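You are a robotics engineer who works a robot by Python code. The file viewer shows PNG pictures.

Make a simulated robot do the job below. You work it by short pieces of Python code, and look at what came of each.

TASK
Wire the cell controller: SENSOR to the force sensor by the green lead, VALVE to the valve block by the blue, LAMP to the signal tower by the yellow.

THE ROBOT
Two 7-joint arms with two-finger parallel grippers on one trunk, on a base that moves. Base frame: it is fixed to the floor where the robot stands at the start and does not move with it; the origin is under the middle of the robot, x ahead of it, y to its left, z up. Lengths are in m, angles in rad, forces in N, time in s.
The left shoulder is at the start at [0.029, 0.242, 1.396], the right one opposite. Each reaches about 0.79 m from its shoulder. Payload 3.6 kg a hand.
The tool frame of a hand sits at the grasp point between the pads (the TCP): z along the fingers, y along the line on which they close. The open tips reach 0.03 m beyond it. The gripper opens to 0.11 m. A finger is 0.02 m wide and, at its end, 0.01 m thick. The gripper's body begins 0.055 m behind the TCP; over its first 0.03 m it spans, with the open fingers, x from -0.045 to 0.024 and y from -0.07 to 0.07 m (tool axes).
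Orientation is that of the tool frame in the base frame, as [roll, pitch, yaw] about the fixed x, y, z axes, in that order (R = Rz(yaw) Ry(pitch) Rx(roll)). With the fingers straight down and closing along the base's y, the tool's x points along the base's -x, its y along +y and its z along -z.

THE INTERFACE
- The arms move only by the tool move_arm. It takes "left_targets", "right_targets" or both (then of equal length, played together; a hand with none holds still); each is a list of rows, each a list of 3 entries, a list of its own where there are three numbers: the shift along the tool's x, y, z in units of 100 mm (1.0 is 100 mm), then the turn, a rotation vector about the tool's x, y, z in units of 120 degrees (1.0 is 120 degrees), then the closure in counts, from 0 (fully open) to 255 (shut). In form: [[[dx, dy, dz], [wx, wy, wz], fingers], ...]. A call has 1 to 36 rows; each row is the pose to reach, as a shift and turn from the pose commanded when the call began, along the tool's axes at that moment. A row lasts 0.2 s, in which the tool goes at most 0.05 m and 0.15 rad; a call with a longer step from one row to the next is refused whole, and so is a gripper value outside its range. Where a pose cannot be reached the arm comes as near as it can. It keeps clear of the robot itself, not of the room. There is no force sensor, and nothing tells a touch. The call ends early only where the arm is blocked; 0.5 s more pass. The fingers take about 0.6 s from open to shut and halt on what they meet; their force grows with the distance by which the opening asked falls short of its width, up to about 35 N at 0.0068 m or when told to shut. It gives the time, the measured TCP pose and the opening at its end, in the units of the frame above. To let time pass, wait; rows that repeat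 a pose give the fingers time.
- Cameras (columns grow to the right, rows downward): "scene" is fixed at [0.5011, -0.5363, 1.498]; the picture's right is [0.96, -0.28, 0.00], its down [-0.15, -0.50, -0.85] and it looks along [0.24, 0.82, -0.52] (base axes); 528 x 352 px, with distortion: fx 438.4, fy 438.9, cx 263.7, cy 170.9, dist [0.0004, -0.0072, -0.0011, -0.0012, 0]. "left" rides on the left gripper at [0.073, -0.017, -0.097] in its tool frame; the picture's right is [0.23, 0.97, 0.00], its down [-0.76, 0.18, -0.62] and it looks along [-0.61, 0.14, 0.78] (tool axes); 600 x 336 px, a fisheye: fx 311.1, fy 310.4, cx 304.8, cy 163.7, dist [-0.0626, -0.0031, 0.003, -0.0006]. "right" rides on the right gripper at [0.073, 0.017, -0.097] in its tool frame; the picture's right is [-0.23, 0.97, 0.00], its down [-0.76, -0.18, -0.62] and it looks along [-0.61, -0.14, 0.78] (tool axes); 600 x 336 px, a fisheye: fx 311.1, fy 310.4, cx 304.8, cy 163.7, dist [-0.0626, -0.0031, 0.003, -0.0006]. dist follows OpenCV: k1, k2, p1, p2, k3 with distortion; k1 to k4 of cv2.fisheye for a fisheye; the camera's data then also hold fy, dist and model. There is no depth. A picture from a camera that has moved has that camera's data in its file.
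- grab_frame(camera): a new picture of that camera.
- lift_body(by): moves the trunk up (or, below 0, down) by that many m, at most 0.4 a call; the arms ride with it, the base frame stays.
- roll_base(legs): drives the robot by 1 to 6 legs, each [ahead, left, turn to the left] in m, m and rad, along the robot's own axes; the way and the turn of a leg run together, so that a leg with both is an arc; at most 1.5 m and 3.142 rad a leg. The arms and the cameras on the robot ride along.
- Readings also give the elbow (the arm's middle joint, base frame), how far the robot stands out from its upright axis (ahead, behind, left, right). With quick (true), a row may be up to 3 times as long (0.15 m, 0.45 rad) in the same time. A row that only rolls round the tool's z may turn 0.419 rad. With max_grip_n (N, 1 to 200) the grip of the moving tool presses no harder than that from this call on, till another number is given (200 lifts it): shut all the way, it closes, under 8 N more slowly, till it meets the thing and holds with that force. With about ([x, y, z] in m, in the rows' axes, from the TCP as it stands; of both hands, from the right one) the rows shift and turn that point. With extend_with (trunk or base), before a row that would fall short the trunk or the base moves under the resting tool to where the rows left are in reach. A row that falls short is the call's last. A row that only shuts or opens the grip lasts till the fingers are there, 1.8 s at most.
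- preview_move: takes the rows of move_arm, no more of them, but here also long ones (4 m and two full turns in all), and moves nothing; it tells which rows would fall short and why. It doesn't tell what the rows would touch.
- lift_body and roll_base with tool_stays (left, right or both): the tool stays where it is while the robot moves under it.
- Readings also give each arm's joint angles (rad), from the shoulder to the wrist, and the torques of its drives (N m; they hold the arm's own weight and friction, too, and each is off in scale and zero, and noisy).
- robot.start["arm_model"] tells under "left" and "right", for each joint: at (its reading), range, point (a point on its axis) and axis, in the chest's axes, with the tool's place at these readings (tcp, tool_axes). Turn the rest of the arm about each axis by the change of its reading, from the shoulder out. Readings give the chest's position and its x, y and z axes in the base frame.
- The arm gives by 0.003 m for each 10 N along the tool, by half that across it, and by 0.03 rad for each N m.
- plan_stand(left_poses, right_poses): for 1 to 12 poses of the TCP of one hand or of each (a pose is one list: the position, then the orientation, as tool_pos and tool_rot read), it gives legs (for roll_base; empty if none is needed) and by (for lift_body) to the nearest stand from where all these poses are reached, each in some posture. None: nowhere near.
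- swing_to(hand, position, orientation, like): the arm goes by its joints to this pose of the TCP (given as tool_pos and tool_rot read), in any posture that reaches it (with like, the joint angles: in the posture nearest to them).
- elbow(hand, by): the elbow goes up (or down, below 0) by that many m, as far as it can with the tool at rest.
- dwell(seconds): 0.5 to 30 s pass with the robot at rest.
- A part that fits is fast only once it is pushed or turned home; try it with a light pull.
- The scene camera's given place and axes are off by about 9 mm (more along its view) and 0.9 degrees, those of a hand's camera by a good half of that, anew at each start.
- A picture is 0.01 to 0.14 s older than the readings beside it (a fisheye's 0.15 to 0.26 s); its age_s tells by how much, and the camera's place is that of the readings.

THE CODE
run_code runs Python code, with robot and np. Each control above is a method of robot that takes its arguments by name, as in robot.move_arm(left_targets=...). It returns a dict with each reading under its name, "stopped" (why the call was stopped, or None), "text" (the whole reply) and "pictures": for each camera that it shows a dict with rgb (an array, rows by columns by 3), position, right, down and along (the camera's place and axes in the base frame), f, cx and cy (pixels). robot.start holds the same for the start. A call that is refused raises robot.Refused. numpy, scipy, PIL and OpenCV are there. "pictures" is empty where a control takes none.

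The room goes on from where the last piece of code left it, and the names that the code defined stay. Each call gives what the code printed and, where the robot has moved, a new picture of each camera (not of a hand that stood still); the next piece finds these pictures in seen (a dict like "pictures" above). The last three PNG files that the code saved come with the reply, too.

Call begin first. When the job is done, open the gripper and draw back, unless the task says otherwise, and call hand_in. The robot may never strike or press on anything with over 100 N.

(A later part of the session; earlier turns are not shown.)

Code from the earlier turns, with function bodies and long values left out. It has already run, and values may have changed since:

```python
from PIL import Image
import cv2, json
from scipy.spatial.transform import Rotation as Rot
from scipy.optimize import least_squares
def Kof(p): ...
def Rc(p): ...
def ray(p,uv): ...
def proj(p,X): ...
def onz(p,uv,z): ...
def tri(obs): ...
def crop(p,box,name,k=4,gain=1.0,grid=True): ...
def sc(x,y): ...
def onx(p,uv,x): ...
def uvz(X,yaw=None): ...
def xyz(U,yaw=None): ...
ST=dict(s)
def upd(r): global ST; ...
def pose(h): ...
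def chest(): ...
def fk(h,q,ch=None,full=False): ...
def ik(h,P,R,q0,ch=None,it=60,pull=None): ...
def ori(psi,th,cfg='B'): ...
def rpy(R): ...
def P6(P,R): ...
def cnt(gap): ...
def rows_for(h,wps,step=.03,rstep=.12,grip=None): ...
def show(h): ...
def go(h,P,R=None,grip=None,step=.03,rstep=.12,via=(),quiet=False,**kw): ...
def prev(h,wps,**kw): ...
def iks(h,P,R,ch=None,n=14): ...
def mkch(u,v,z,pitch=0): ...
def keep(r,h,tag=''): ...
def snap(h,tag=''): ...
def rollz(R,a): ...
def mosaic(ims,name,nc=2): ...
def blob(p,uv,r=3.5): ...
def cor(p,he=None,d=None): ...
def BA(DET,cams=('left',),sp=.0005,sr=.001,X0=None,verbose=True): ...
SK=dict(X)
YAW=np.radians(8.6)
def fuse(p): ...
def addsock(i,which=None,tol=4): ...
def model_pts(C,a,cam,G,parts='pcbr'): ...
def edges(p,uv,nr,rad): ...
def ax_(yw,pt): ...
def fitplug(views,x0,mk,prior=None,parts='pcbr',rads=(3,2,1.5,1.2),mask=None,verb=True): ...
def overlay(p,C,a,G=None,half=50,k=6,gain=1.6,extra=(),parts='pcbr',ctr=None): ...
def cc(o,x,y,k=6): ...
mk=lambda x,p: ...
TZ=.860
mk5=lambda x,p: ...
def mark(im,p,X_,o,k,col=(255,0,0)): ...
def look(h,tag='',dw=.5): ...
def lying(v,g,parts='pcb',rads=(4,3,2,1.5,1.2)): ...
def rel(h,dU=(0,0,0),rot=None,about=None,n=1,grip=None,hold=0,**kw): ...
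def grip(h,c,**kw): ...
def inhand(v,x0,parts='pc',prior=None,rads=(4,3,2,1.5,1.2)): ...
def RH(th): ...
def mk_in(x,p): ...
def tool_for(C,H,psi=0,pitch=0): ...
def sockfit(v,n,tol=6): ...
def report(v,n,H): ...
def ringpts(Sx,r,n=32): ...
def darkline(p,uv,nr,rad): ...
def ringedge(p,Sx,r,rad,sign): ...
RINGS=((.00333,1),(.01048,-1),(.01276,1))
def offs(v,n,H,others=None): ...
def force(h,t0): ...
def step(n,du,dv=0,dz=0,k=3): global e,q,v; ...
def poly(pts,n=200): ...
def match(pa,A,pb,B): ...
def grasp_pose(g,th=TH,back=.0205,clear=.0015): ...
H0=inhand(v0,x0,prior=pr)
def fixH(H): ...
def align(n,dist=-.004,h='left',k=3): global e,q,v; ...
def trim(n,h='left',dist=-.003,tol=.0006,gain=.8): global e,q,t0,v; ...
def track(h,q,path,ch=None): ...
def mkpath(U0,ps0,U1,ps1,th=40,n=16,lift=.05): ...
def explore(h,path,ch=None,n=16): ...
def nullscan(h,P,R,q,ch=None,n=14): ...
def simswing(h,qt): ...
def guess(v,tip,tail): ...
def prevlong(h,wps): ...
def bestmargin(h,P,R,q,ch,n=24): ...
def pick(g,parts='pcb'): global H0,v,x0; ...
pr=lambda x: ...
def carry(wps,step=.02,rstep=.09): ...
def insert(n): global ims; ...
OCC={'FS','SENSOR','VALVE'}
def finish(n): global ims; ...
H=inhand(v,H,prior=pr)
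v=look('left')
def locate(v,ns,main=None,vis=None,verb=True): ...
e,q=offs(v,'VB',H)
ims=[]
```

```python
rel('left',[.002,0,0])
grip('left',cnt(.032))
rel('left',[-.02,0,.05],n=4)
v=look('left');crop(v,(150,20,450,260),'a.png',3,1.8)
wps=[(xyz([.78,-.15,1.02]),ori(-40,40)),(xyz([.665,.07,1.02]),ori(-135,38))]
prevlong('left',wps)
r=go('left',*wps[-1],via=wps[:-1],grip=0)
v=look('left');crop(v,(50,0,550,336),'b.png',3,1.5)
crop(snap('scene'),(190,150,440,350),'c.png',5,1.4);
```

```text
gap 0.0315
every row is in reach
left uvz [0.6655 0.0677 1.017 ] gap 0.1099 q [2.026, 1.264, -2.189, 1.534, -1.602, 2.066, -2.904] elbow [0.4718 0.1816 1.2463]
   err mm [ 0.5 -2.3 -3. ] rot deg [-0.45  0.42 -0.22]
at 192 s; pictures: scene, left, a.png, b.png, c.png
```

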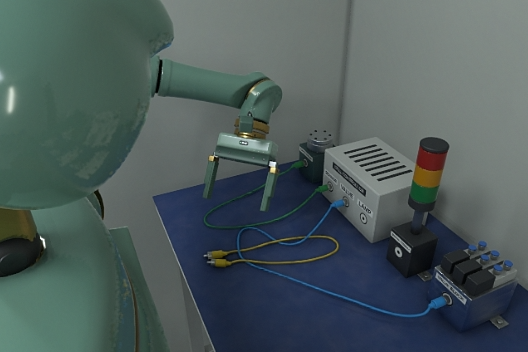

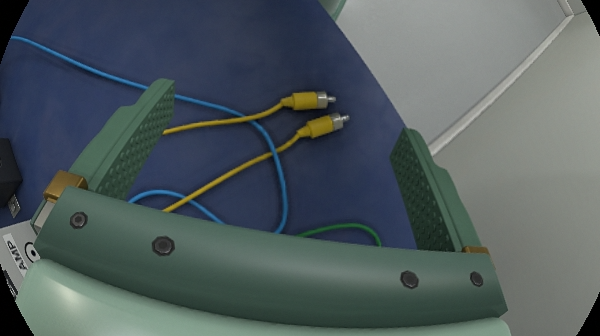

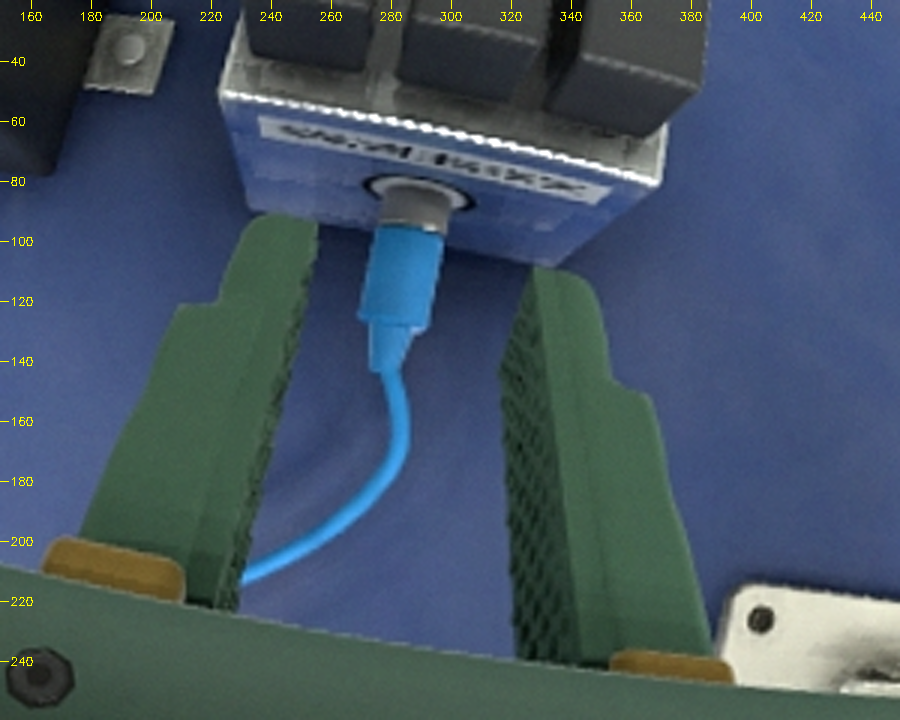

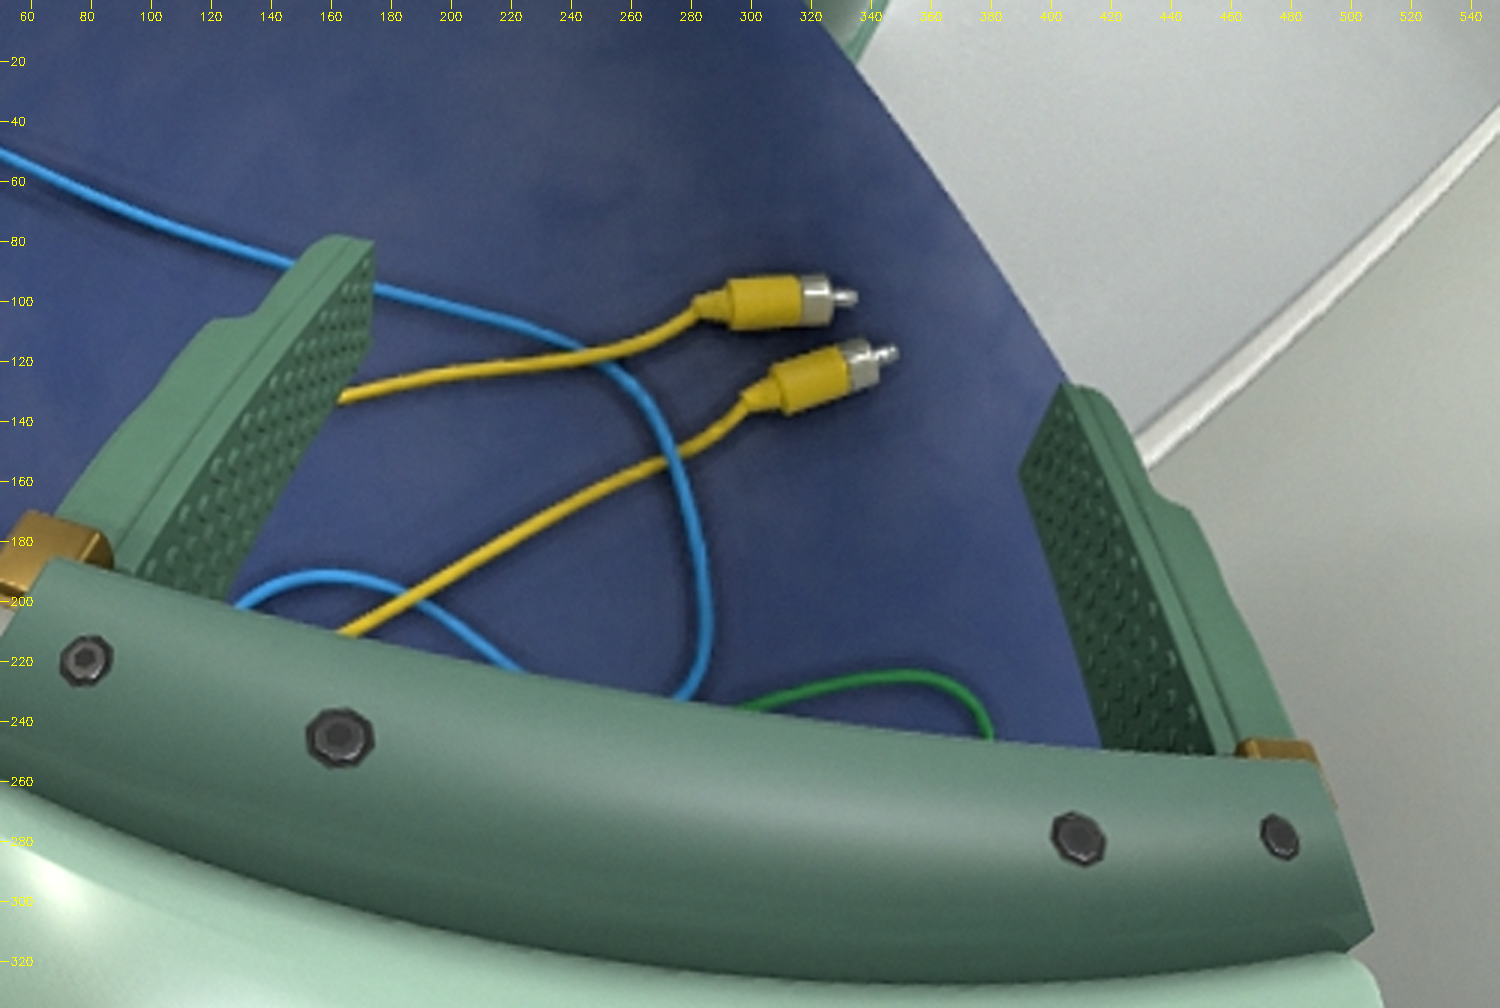

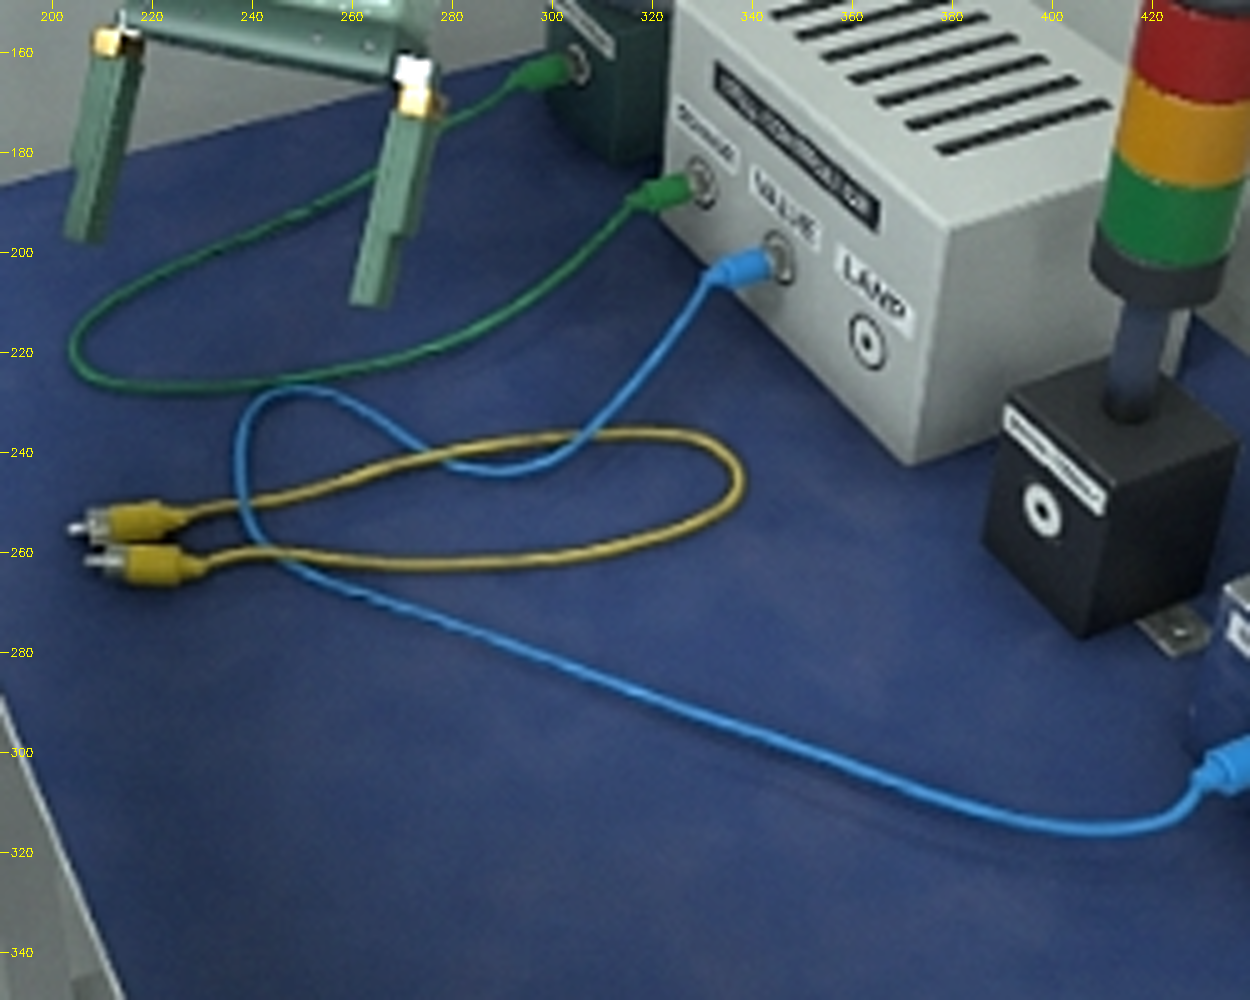

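```python
Y2=lying(v,guess(v,(335.5,98),(280,102)));Y1=lying(v,guess(v,(349,116.5),(297,133)))
mosaic([overlay(v,g[:3],ax_(g[3],0),half=50,k=6) for g in(Y2,Y1)],'a.png')
Fp=Rot.from_euler('z',Y2[3]).as_matrix()
for s_ in(.0097,0,-.01,-.02,-.0306,-.041):print(s_,(Y1[:3]+ax_(Y1[3],0)*s_-Y2[:3])@Fp)
def topdown(p,u0,u1,v0,v1,z=TZ+.003,res=.0005,gain=1.5):
    us=np.arange(u1,u0,-res);vs=np.arange(v1,v0,-res);Vg,Ug=np.meshgrid(vs,us)
    uv=proj(p,xyz(np.c_[Ug.ravel(),Vg.ravel(),np.full(Ug.size,z)])).reshape(*Ug.shape,2).astype(np.float32)
    im=np.clip(cv2.remap(p['rgb'],uv[...,0],uv[...,1],cv2.INTER_CUBIC).astype(float)*gain,0,255).astype(np.uint8)
    for u in np.arange(np.ceil(u0*20)/20,u1,.05):
        y=int((u1-u)/res);cv2.line(im,(0,y),(12,y),(255,255,255),1);cv2.putText(im,'%.2f'%u,(14,y+4),0,.4,(255,255,255),1)
        for w in np.arange(np.ceil(v0*20)/20,v1,.05):cv2.drawMarker(im,(int((v1-w)/res),y),(255,255,255),0,5,1)
    for w in np.arange(np.ceil(v0*20)/20,v1,.05):
        x=int((v1-w)/res);cv2.putText(im,'%.2f'%w,(x-14,14),0,.4,(255,255,255),1)
    return im
Image.fromarray(topdown(v,.5,.95,-.25,.25)).save('b.png')
```

```text
len 0.05044987099322248
fit med res px 0.20203152228178328 sd [0.0001 0.0001 0.0082]
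plug [0.5934 0.0524 0.8672] 150.36099283029554
len 0.05015763363192035
fit med res px 0.18711283502779982 sd [0.0001 0.0001 0.0078]
plug [0.5932 0.0747 0.8672] 164.6704019761373
0.0097 [ 0.0206 -0.0169  0.    ]
0 [ 0.0112 -0.0193  0.    ]
-0.01 [ 0.0015 -0.0217  0.    ]
-0.02 [-0.0082 -0.0242  0.    ]
-0.0306 [-0.0185 -0.0268  0.    ]
-0.041 [-0.0285 -0.0294  0.    ]
at 192 s; pictures: a.png, b.png
```

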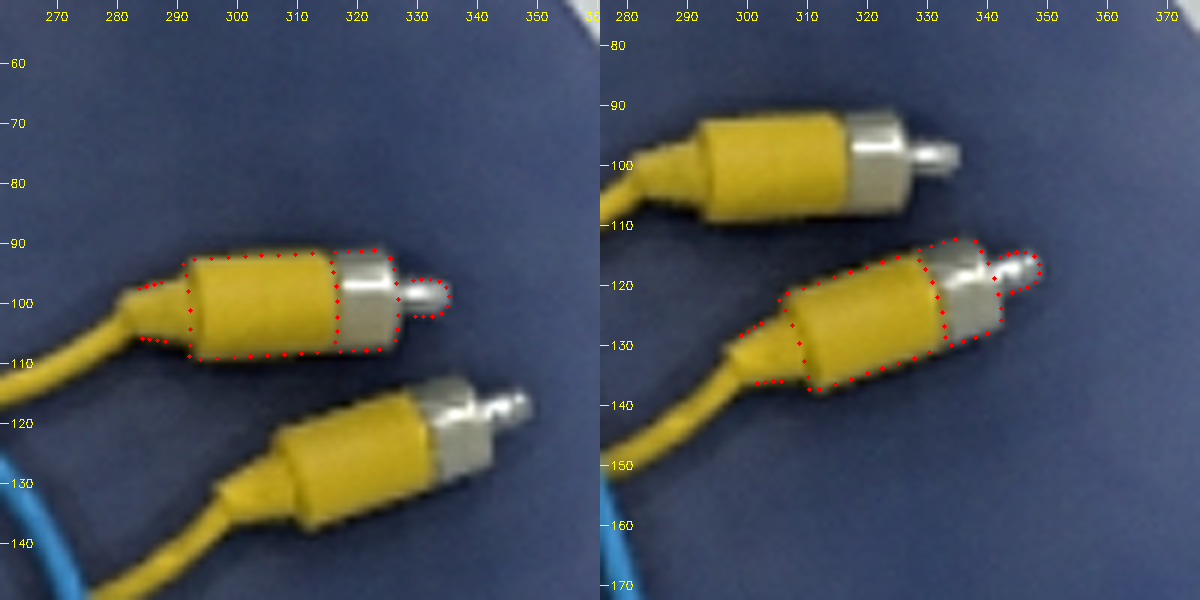

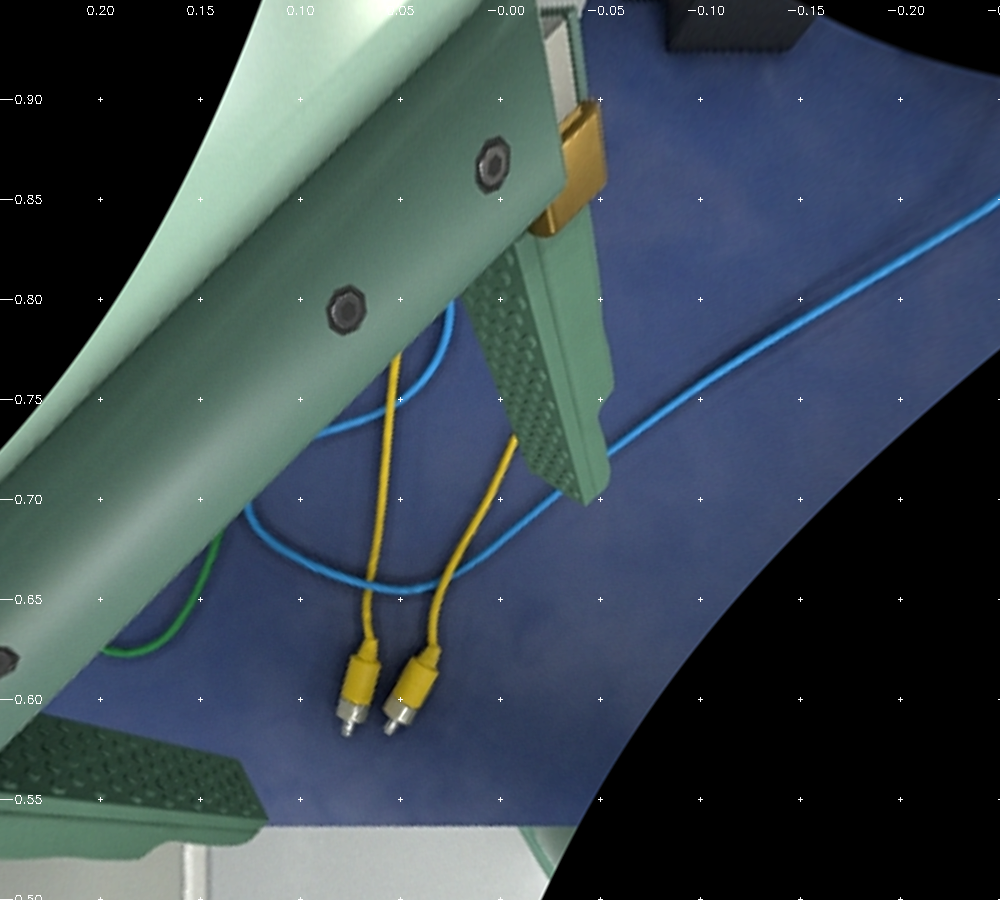

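```python
def vpose(g,s_=-.031,lat=0.,clear=.0015):
    a=ax_(g[3],0);n=np.array([-a[1],a[0],0]);R=ori(np.degrees(g[3]-YAW),0,'A')
    P=np.array(g[:3])+a*s_+n*lat-R[:,1]*.0011;P[2]=TZ+clear+.03
    return P,R
P,R=vpose(Y2,lat=.0025)
Pd,Rd=xyz([.655,-.11,.8925]),ori(-110,0,'A')
prevlong('left',[(P+[0,0,.10],R),(P,R),(P+[0,0,.04],R),(Pd+[0,0,.04],Rd),(Pd,Rd)])
```

```text
left hand would fall short: row 28, 29, 30, 31, 32 (row 28: joint 7 at its end (1 is at the shoulder); short by 0.005 m and 2.339 rad; another posture of the arm reaches the last pose; with extend_with the robot looks for a place from which the rows are in reach)
at 192 s; pictures: scene
```

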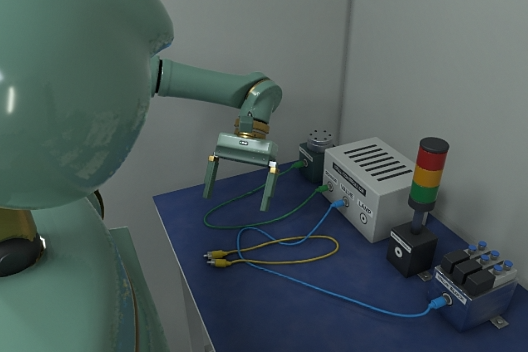

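```python
r=go('left',P+[0,0,.04],R,via=[(P+[0,0,.11],R)],grip=cnt(.024))
v=look('left');Y2=lying(v,Y2);Y1=lying(v,Y1)
P,R=vpose(Y2,lat=.0025)
prevlong('left',[(P,R),(P+[0,0,.04],R),(Pd+[0,0,.04],Rd),(Pd,Rd)])
mosaic([overlay(v,g[:3],ax_(g[3],0),half=70,k=4) for g in(Y2,Y1)],'a.png')
```

```text
left uvz [0.6205 0.0405 0.9313] gap 0.024 q [1.794, 1.515, -2.07, 2.222, -2.248, 1.497, -0.229] elbow [0.3971 0.1987 1.2165]
   err mm [ 0.9  4.6 -0.2] rot deg [ 0.09 -0.03 -0.1 ]
fit med res px 0.1994883553349508 sd [0.0001 0.0001 0.0043]
plug [0.5934 0.052  0.8672] 151.06954147592603
fit med res px 0.0 sd [0.0003 0.0002 0.011 ]
plug [0.5943 0.0745 0.8672] 160.43408124077664
every row is in reach
at 197 s; pictures: scene, left, a.png
```

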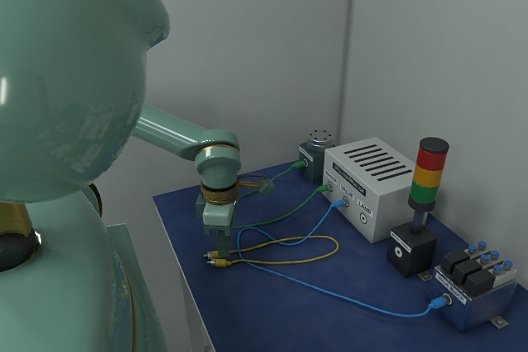

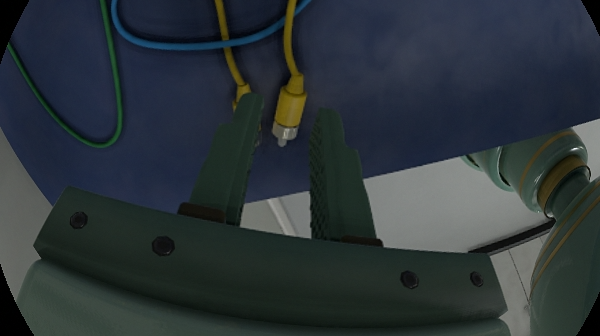

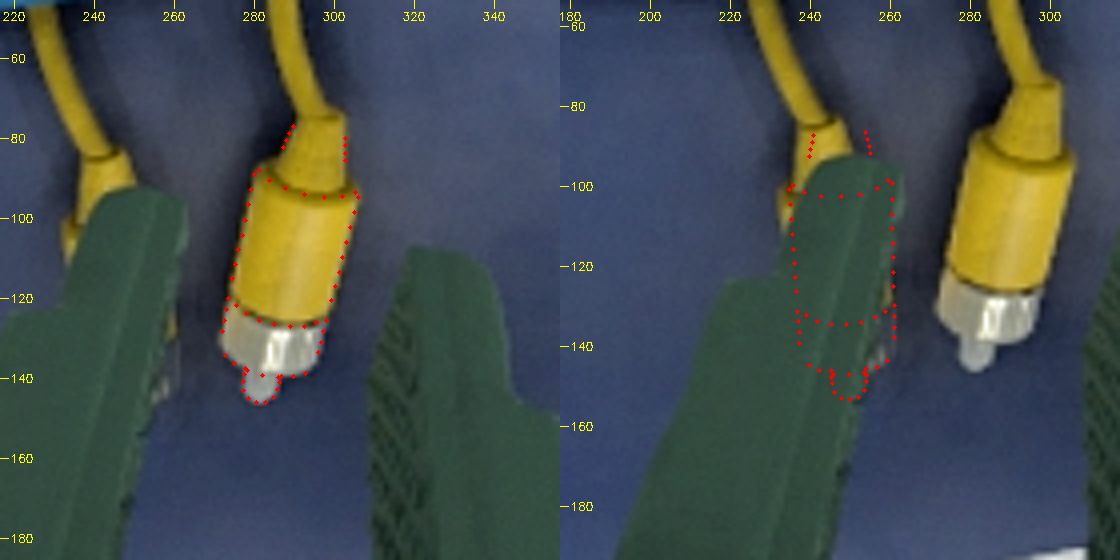

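```python
p=pose('left')[0]
r=go('left',P+[0,0,.017],R,via=[(np.r_[P[:2],p[2]],R)],step=.01)
v=look('left');Y2=lying(v,Y2);P,R=vpose(Y2,lat=.0025);d=uvz(P-pose('left')[0]);print(d*1000)
im1=overlay(v,Y2[:3],ax_(Y2[3],0),half=70,k=4)
if np.hypot(*d[:2])>.0008:
    rel('left',[d[0]*.8,d[1]*.8,0]);v=look('left');Y2=lying(v,Y2);P,R=vpose(Y2,lat=.0025);d=uvz(P-pose('left')[0]);print(d*1000)
rel('left',[d[0]*.7,d[1]*.7,d[2]],n=4)
v=look('left');show('left')
mosaic([im1,overlay(v,Y2[:3],ax_(Y2[3],0),half=70,k=4)],'a.png')
```

```text
left uvz [0.6188 0.0343 0.9085] gap 0.024 q [1.728, 1.478, -2.094, 2.208, -2.272, 1.407, -0.136] elbow [0.4089 0.1967 1.2137]
   err mm [-1.1 -1.5  0. ] rot deg [ 0.19 -0.07  0.16]
fit med res px 0.17372799347681894 sd [0.0001 0.0001 0.0038]
plug [0.5937 0.052  0.8672] 150.74887485615653
[  1.0403   1.4964 -16.9989]
fit med res px 0.3051292721995478 sd [0.0001 0.0001 0.0042]
plug [0.5926 0.0516 0.8672] 151.31620416839664
[ -0.9878   0.8392 -16.6361]
left uvz [0.618  0.0359 0.8931] gap 0.024 q [1.688, 1.457, -2.105, 2.178, -2.278, 1.347, -0.11] elbow [0.4162 0.1957 1.2102]
at 201 s; pictures: scene, left, a.png
```

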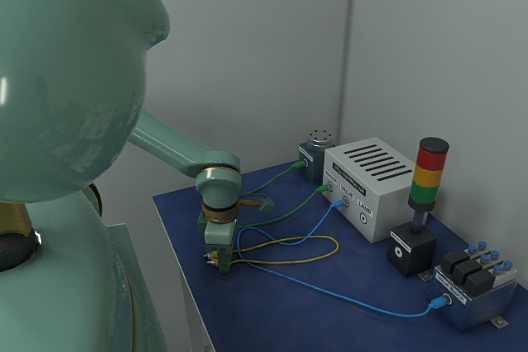

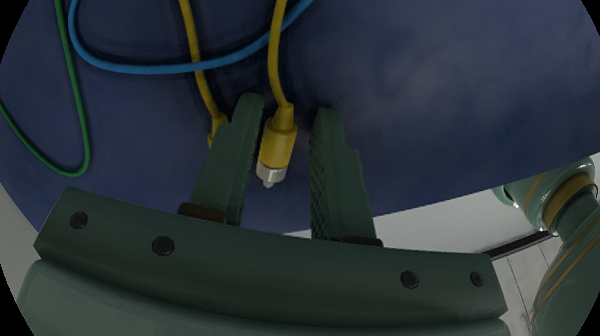

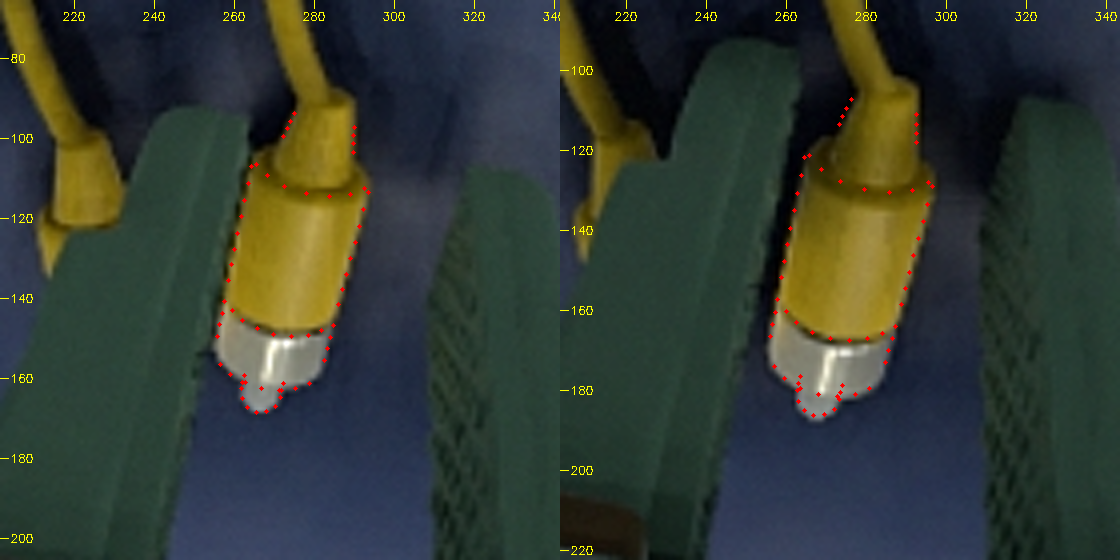

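```python
rel('left',[0,0,-.001])
grip('left',255)
v=look('left');zg=pose('left')[0][2];print(zg)
p,R=pose('left')
Pd=xyz([.655,-.105,zg+.0005]);Rd=ori(-108,0,'A')
r=go('left',Pd+[0,0,.012],Rd,via=[(p+[0,0,.025],R),(xyz([.625,-.04,zg+.025]),ori(-160,0,'A'))],step=.015,rstep=.09)
v=look('left')
crop(v,(100,0,500,336),'a.png',3,1.6)
crop(snap('scene'),(190,150,440,350),'c.png',5,1.4);
```

```text
gap 0.0137
0.8911478011010315
left uvz [ 0.6554 -0.106   0.9035] gap 0.0137 q [1.484, 1.026, -1.826, 2.204, -2.367, 1.538, 2.03] elbow [0.5347 0.1402 1.182 ]
   err mm [ 0.4 -1.  -0.1] rot deg [-0.17  0.05  0.24]
at 209 s; pictures: scene, left, a.png, c.png
```

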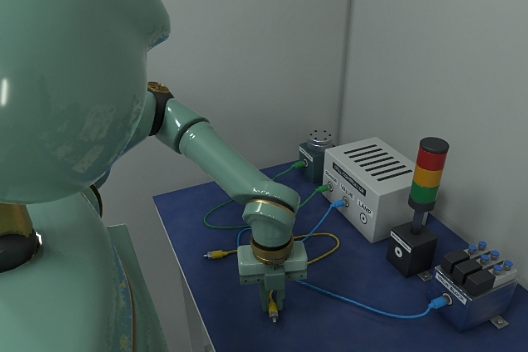

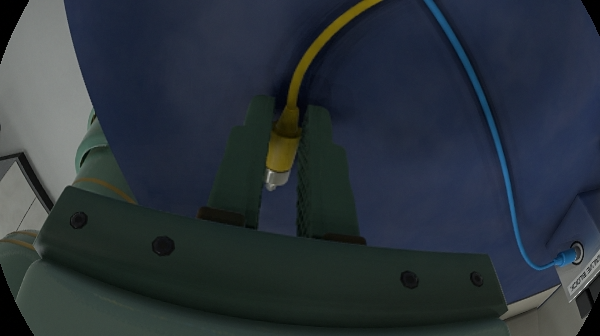

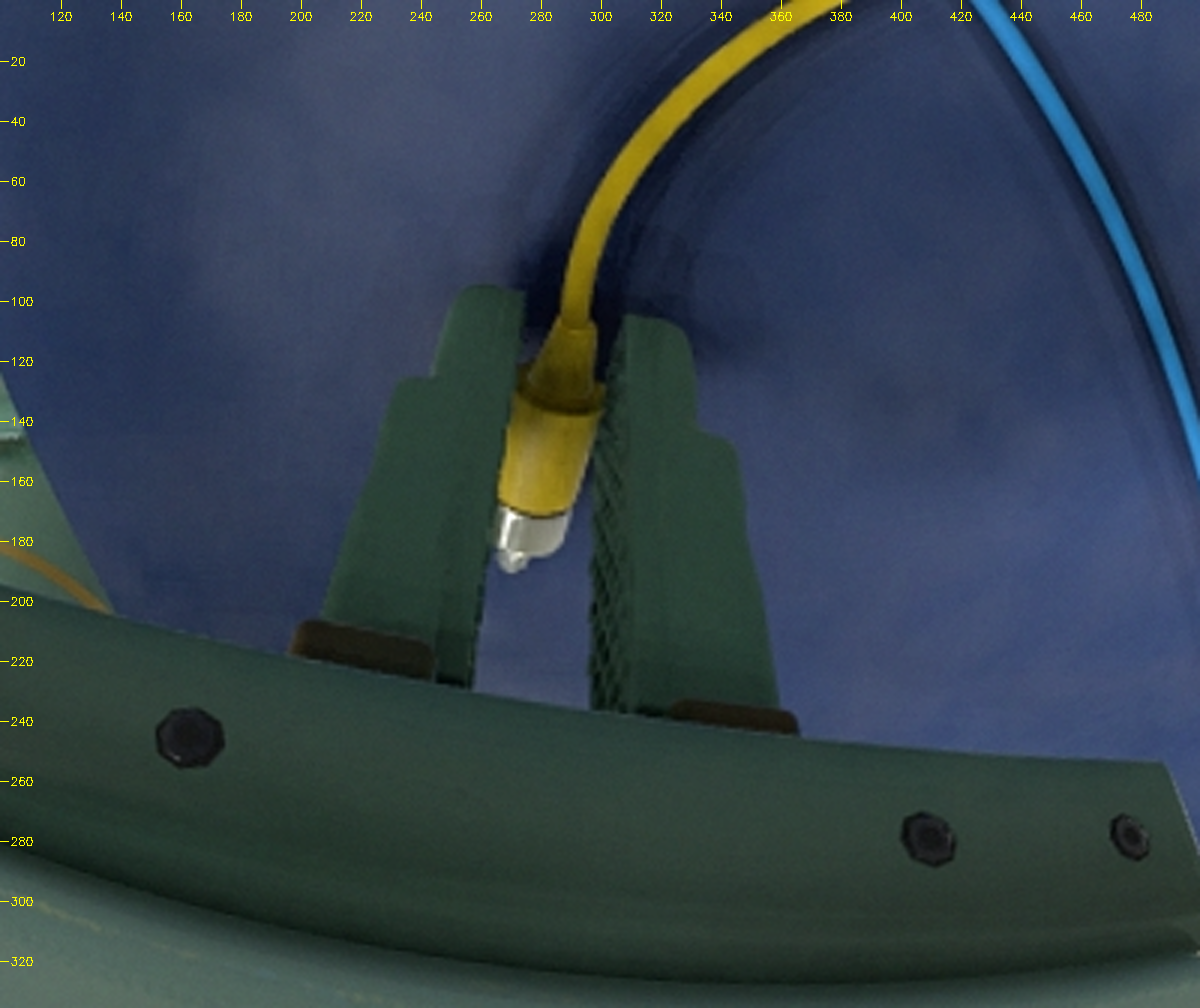

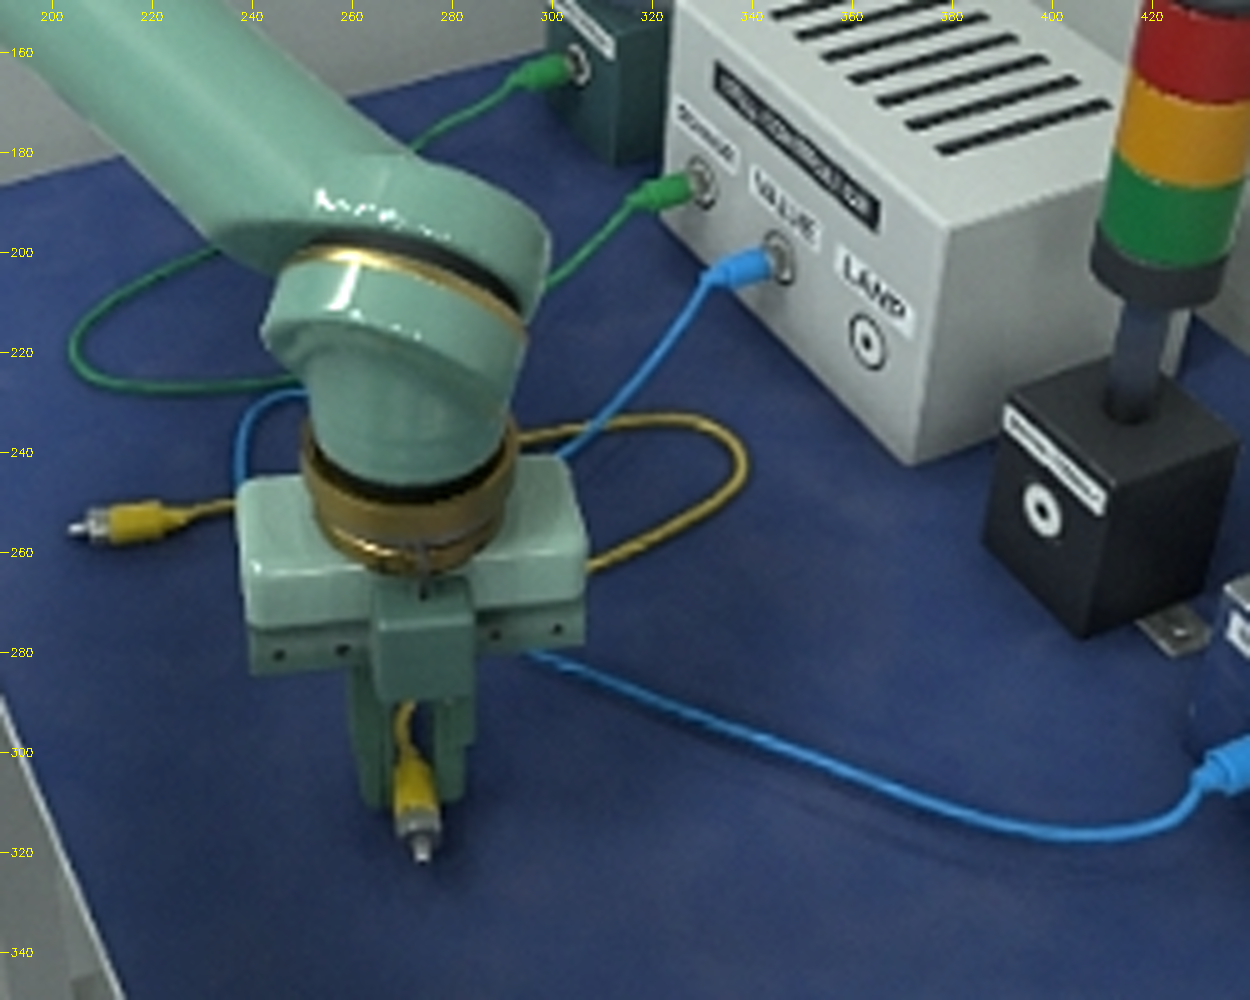

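```python
r=go('left',Pd,ori(-100,0,'A'),step=.005)
grip('left',cnt(.019));upd(robot.dwell(seconds=.5))
grip('left',cnt(.04))
v=look('left');crop(v,(100,0,500,336),'a.png',2,1.6)
rel('left',[0,0,.06],n=4)
v=look('left');crop(v,(100,0,500,336),'b.png',2,1.6)
crop(snap('scene'),(190,150,440,350),'c.png',4,1.4);
```

```text
left uvz [ 0.6537 -0.1037  0.8918] gap 0.0137 q [1.436, 1.026, -1.812, 2.19, -2.403, 1.536, 2.159] elbow [0.5332 0.1424 1.1737]
   err mm [-1.3  1.3  0.2] rot deg [ 0.17 -0.04 -0.31]
gap 0.0185
gap 0.0405
at 214 s; pictures: scene, left, a.png, b.png, c.png
```

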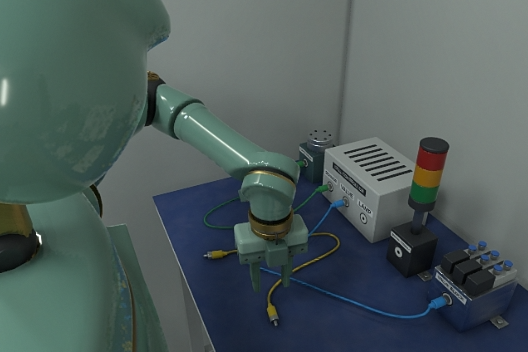

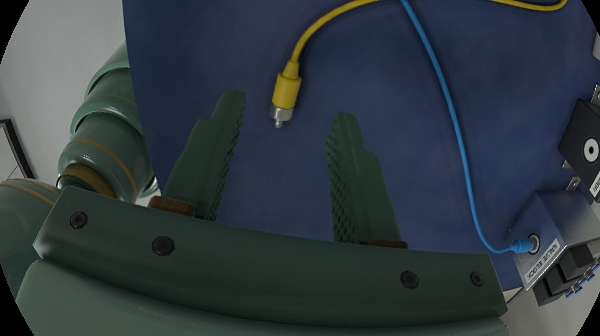

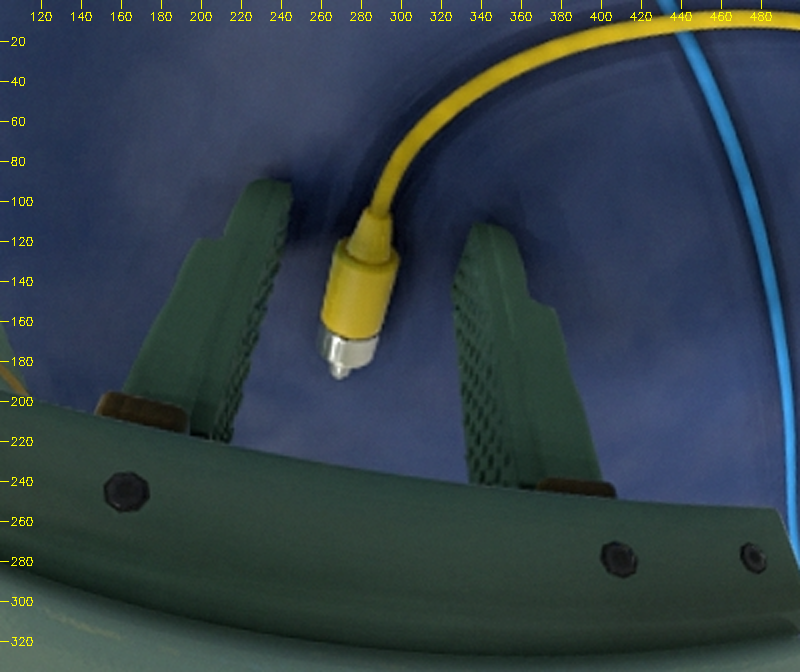

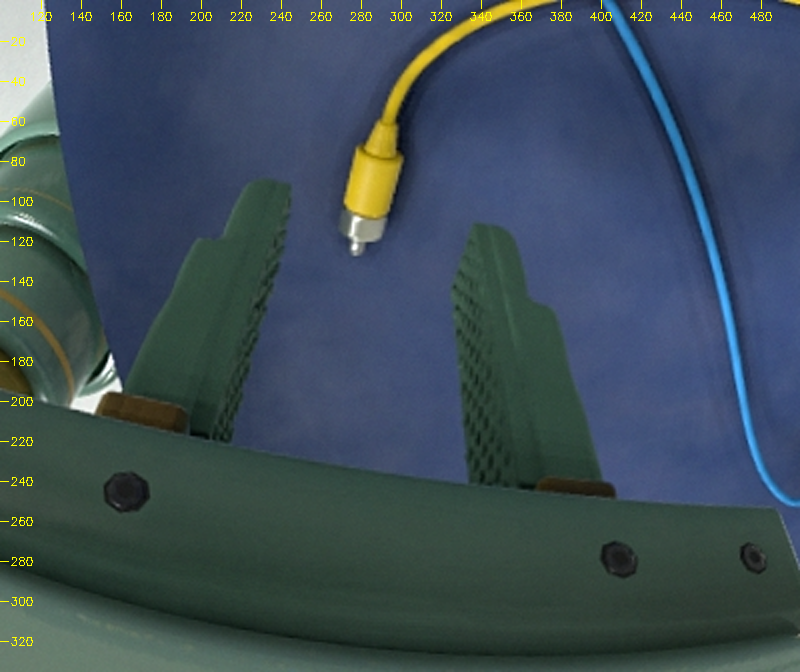

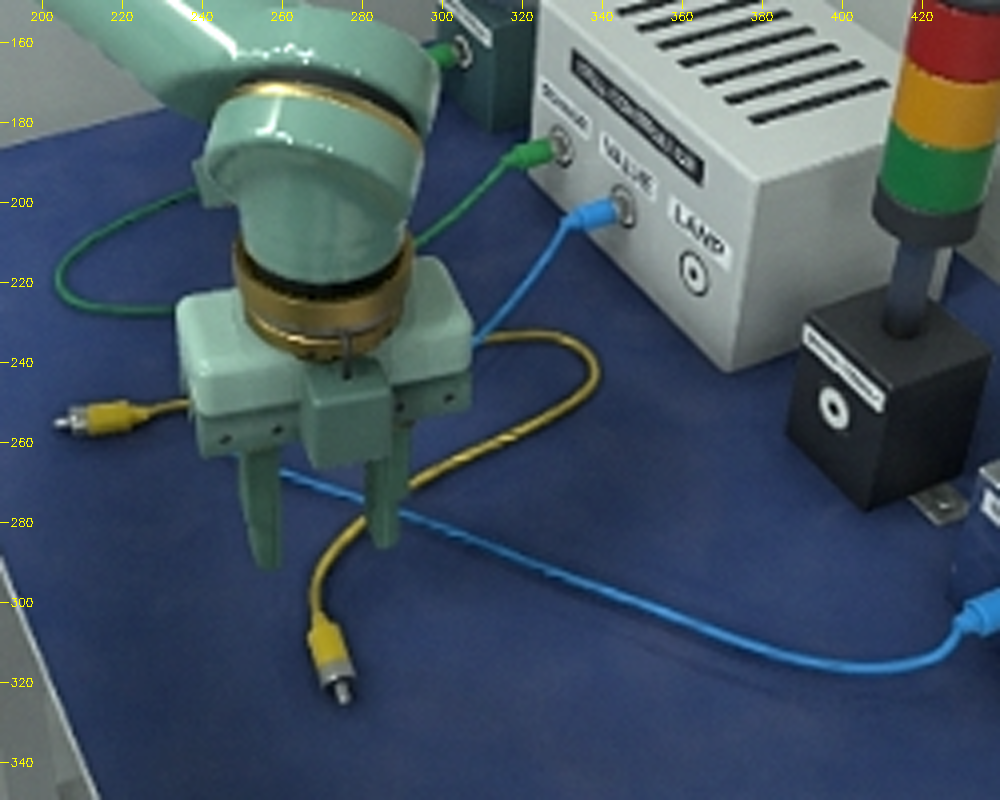

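```python
Y2=lying(v,guess(v,(277.5,126),(292,62)))
P,R=grasp_pose(Y2);p,R0=pose('left');ps=np.degrees(Y2[3]-YAW)
r=go('left',p+[0,0,.03],ori(ps+90,0),rstep=.14)
r=go('left',P+[0,0,.07],R,via=[(p+[0,0,.03],ori(ps+20,10))],rstep=.14,grip=cnt(.032))
r=go('left',P+[0,0,.03],R)
v=look('left');Y2=lying(v,Y2);P,R=grasp_pose(Y2)
Image.fromarray(overlay(v,Y2[:3],ax_(Y2[3],0),half=70,k=5)).save('a.png')
t_=uvz(SK['LAMP'])
WP=[([.70,-.15,.93],-70),([.80,-.11,.93],-30),([.86,-.03,.92],-5),([t_[0]-.032,t_[1],.905],0)]
W=[tool_for(xyz(U),H,ps) for U,ps in WP+[([.935,t_[1],.905],0)]]
prevlong('left',[(P,R)]+W)
```

```text
len 0.047766056200233824
fit med res px 0.18890404795949411 sd [0.0001 0.0001 0.0057]
plug [ 0.6497 -0.132   0.8672] -100.71387251132664
left uvz [ 0.654  -0.1036  0.9819] gap 0.0405 q [1.805, 1.059, -1.93, 2.293, -2.173, 1.602, 0.555] elbow [0.5303 0.1487 1.2408]
   err mm [-1.  -0.6 -1. ] rot deg [ 0.08 -0.18 -0.01]
left uvz [ 0.6587 -0.098   0.9606] gap 0.0317 q [1.703, 1.293, -1.998, 2.025, -1.3, 1.091, -1.684] elbow [0.4673 0.1832 1.2148]
   err mm [ 1.7  1.6 -0.3] rot deg [-0.23 -0.19  0.09]
left uvz [ 0.6554 -0.1016  0.9203] gap 0.0317 q [1.6, 1.243, -2.012, 1.974, -1.288, 0.995, -1.709] elbow [0.4775 0.1773 1.1999]
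   err mm [-1.5 -2.1 -0.6] rot deg [-0.21  0.34  0.1 ]
fit med res px 0.18676771428271352 sd [0.0001 0.0001 0.0051]
plug [ 0.6472 -0.1347  0.8672] -100.47274964659357
every row is in reach
at 221 s; pictures: scene, left, a.png
```

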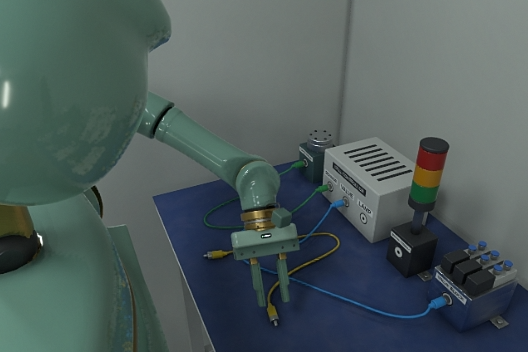

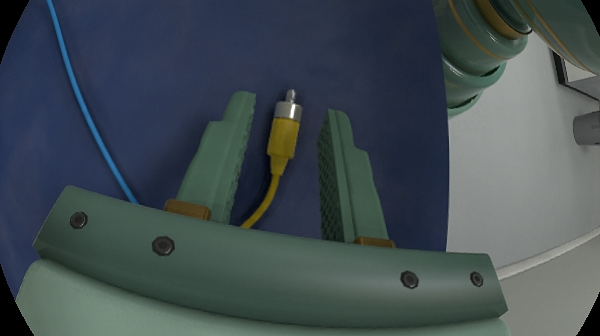

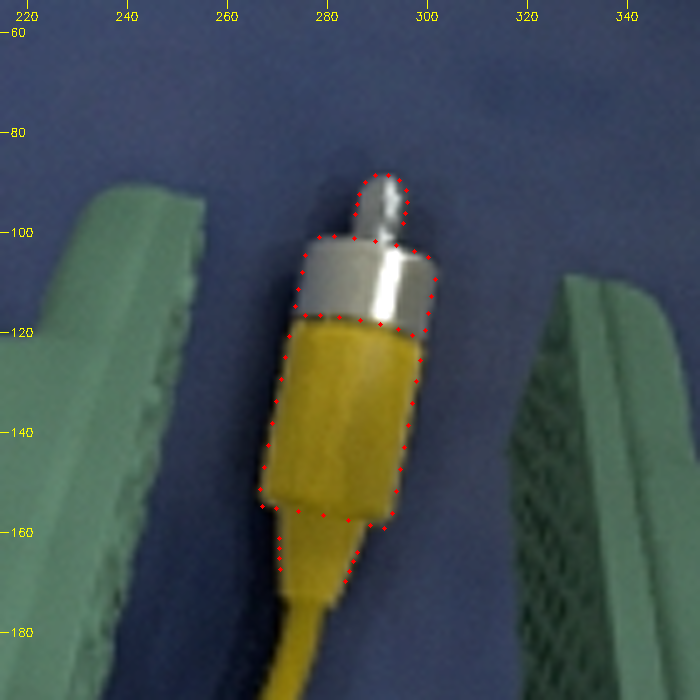

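```python
Y2=pick(Y2)
H=H0.copy();c=uvz(Y2[:3])
r=carry([([c[0],c[1],.905],-100),([.70,-.15,.93],-70),([.80,-.12,.93],-30)],step=.015,rstep=.08)
v=look('left');show('left')
crop(snap('scene'),(190,150,440,350),'b.png',4,1.4);
```

```text
left uvz [ 0.6518 -0.1014  0.8956] gap 0.0317 q [1.538, 1.223, -2.018, 1.946, -1.285, 0.929, -1.73] elbow [0.4788 0.1741 1.1958]
   err mm [-2.5  0.8 -0.3] rot deg [ 0.28 -0.26 -0.17]
fit med res px 0.30255839067922274 sd [0.0001 0.0001 0.0047]
plug [ 0.6479 -0.1334  0.8672] -100.52920047877974
to go [ 0.8106 -0.4274 -4.4669]
left over [ 0.6273  1.3969 -0.9721]
gap 0.0136
left uvz [ 0.6552 -0.1018  0.8912] gap 0.0136 q [1.525, 1.211, -2.016, 1.929, -1.278, 0.92, -1.738] elbow [0.4843 0.1704 1.188 ]
[ 0.0325 -0.0014 -0.0238  0.      0.0044] [-0.0044  0.0046  1.    ]
fit med res px 0.215167421234976 sd [0.0002 0.0001 0.0007 0.0078 0.005 ]
[ 0.034  -0.0009 -0.0241  0.0036  0.0028]
left uvz [ 0.7693 -0.1017  0.9539] gap 0.0136 q [1.595, 1.199, -1.909, 2.157, -2.534, 0.764, 0.578] elbow [0.4923 0.1693 1.201 ]
   err mm [-1.8  0.4 -0.3] rot deg [-0.22 -0.01  0.41]
left uvz [ 0.7692 -0.1016  0.9543] gap 0.0136 q [1.595, 1.199, -1.909, 2.157, -2.534, 0.764, 0.576] elbow [0.4923 0.1693 1.201 ]
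at 230 s; pictures: scene, left, a.png, b.png
```

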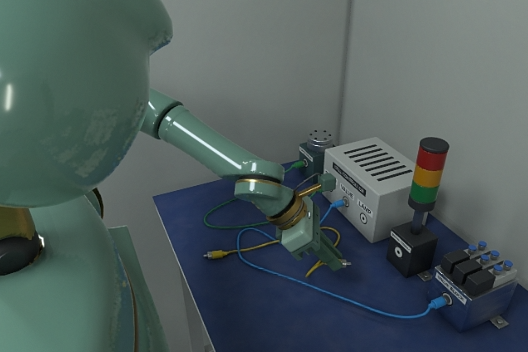

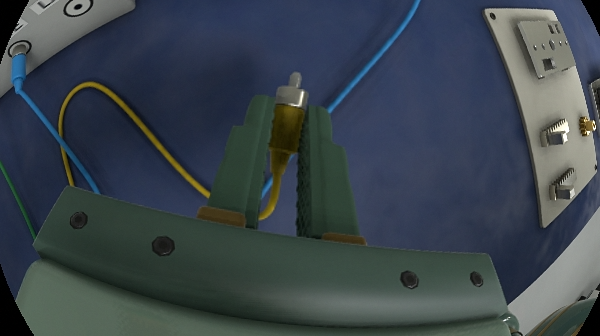

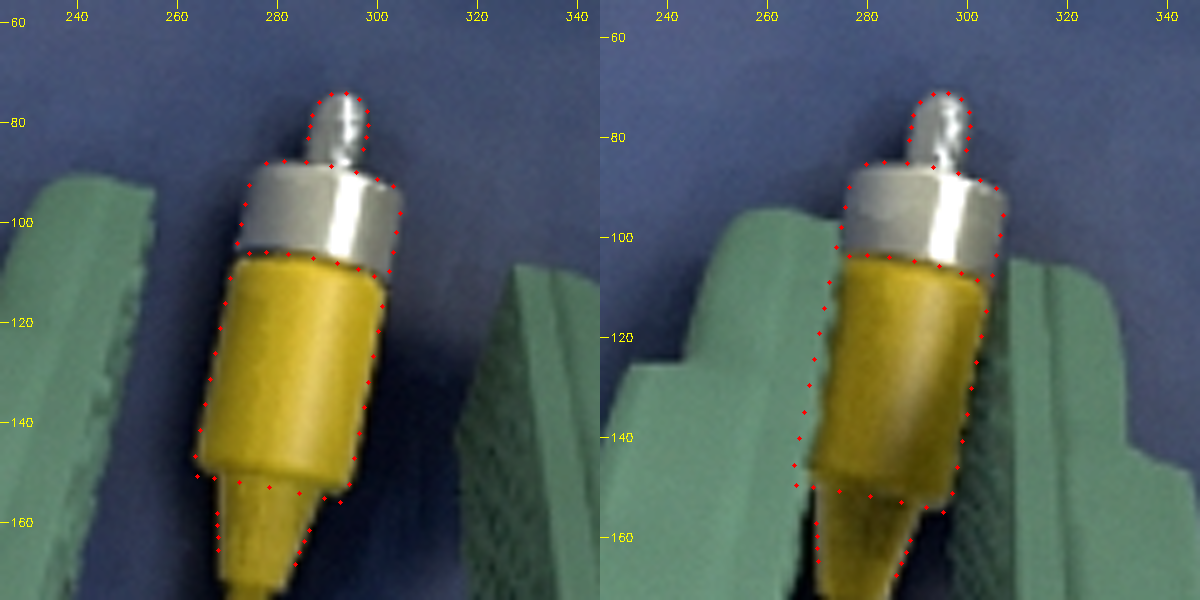

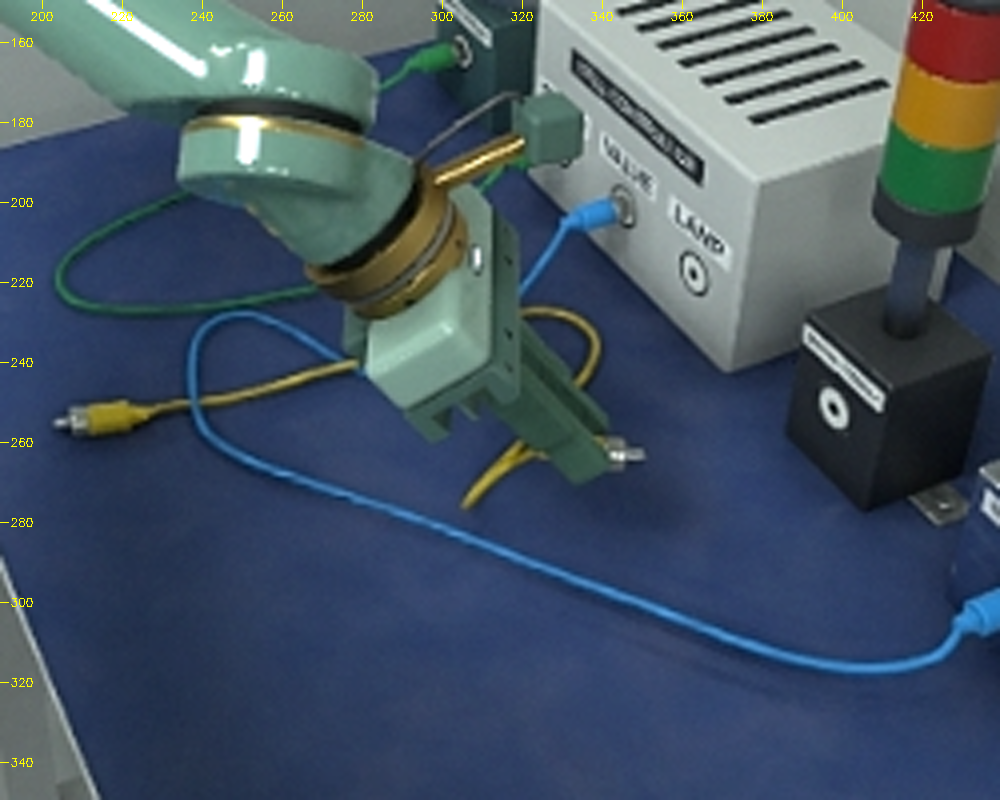

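```python
t_=uvz(SK['LAMP'])
r=carry([([.865,-.06,.92],-8),([t_[0]-.032,t_[1],.905],0)],step=.015,rstep=.07)
v=look('left');H=inhand(v,H,prior=pr);print(H)
e,q=offs(v,'LAMP',H)
align('LAMP',-.007)
ok=trim('LAMP',gain=.6);print(ok);show('left')
Image.fromarray(overlay(q,*mk_in(H,q),half=60,k=6,extra=[SK['LAMP']],ctr=(295,80))).save('a.png')
```

```text
left uvz [0.8603 0.0032 0.9286] gap 0.0136 q [1.506, 1.094, -1.82, 1.778, -2.632, 0.866, 0.867] elbow [0.5212 0.1565 1.1869]
   err mm [ 1.  -0.5 -0.6] rot deg [ 0.17  0.22 -0.2 ]
fit med res px 0.19450590893054653 sd [0.0002 0.0001 0.0005 0.0067 0.0048]
[ 0.0341 -0.0011 -0.024  -0.0017  0.0029]
locate ['LAMP', 'TW'] d mm [-0.34 -0.02  0.47] inl 242 res 0.09
tip - socket mm [-21.67  -0.63  -0.83] axis [ 1.     -0.0076 -0.0022]
locate ['LAMP', 'TW'] d mm [-0.81  0.26  1.39] inl 234 res 0.1
tip - socket mm [-4.88  0.89  0.46] axis [ 1.      0.0003 -0.0043]
locate ['LAMP', 'TW'] d mm [-0.86  0.26  1.29] inl 233 res 0.1
tip - socket mm [-5.02  1.03  0.3 ] axis [ 1.      0.0005 -0.0044]
locate ['LAMP', 'TW'] d mm [0.04 1.11 0.57] inl 223 res 0.1
tip - socket mm [-3.64 -0.24  0.19] axis [ 1.      0.0004 -0.0044]
True
left uvz [0.878  0.0023 0.9291] gap 0.0136 q [1.51, 1.049, -1.81, 1.705, -2.585, 0.855, 0.836] elbow [0.5292 0.1479 1.1859]
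at 237 s; pictures: scene, left, a.png
```

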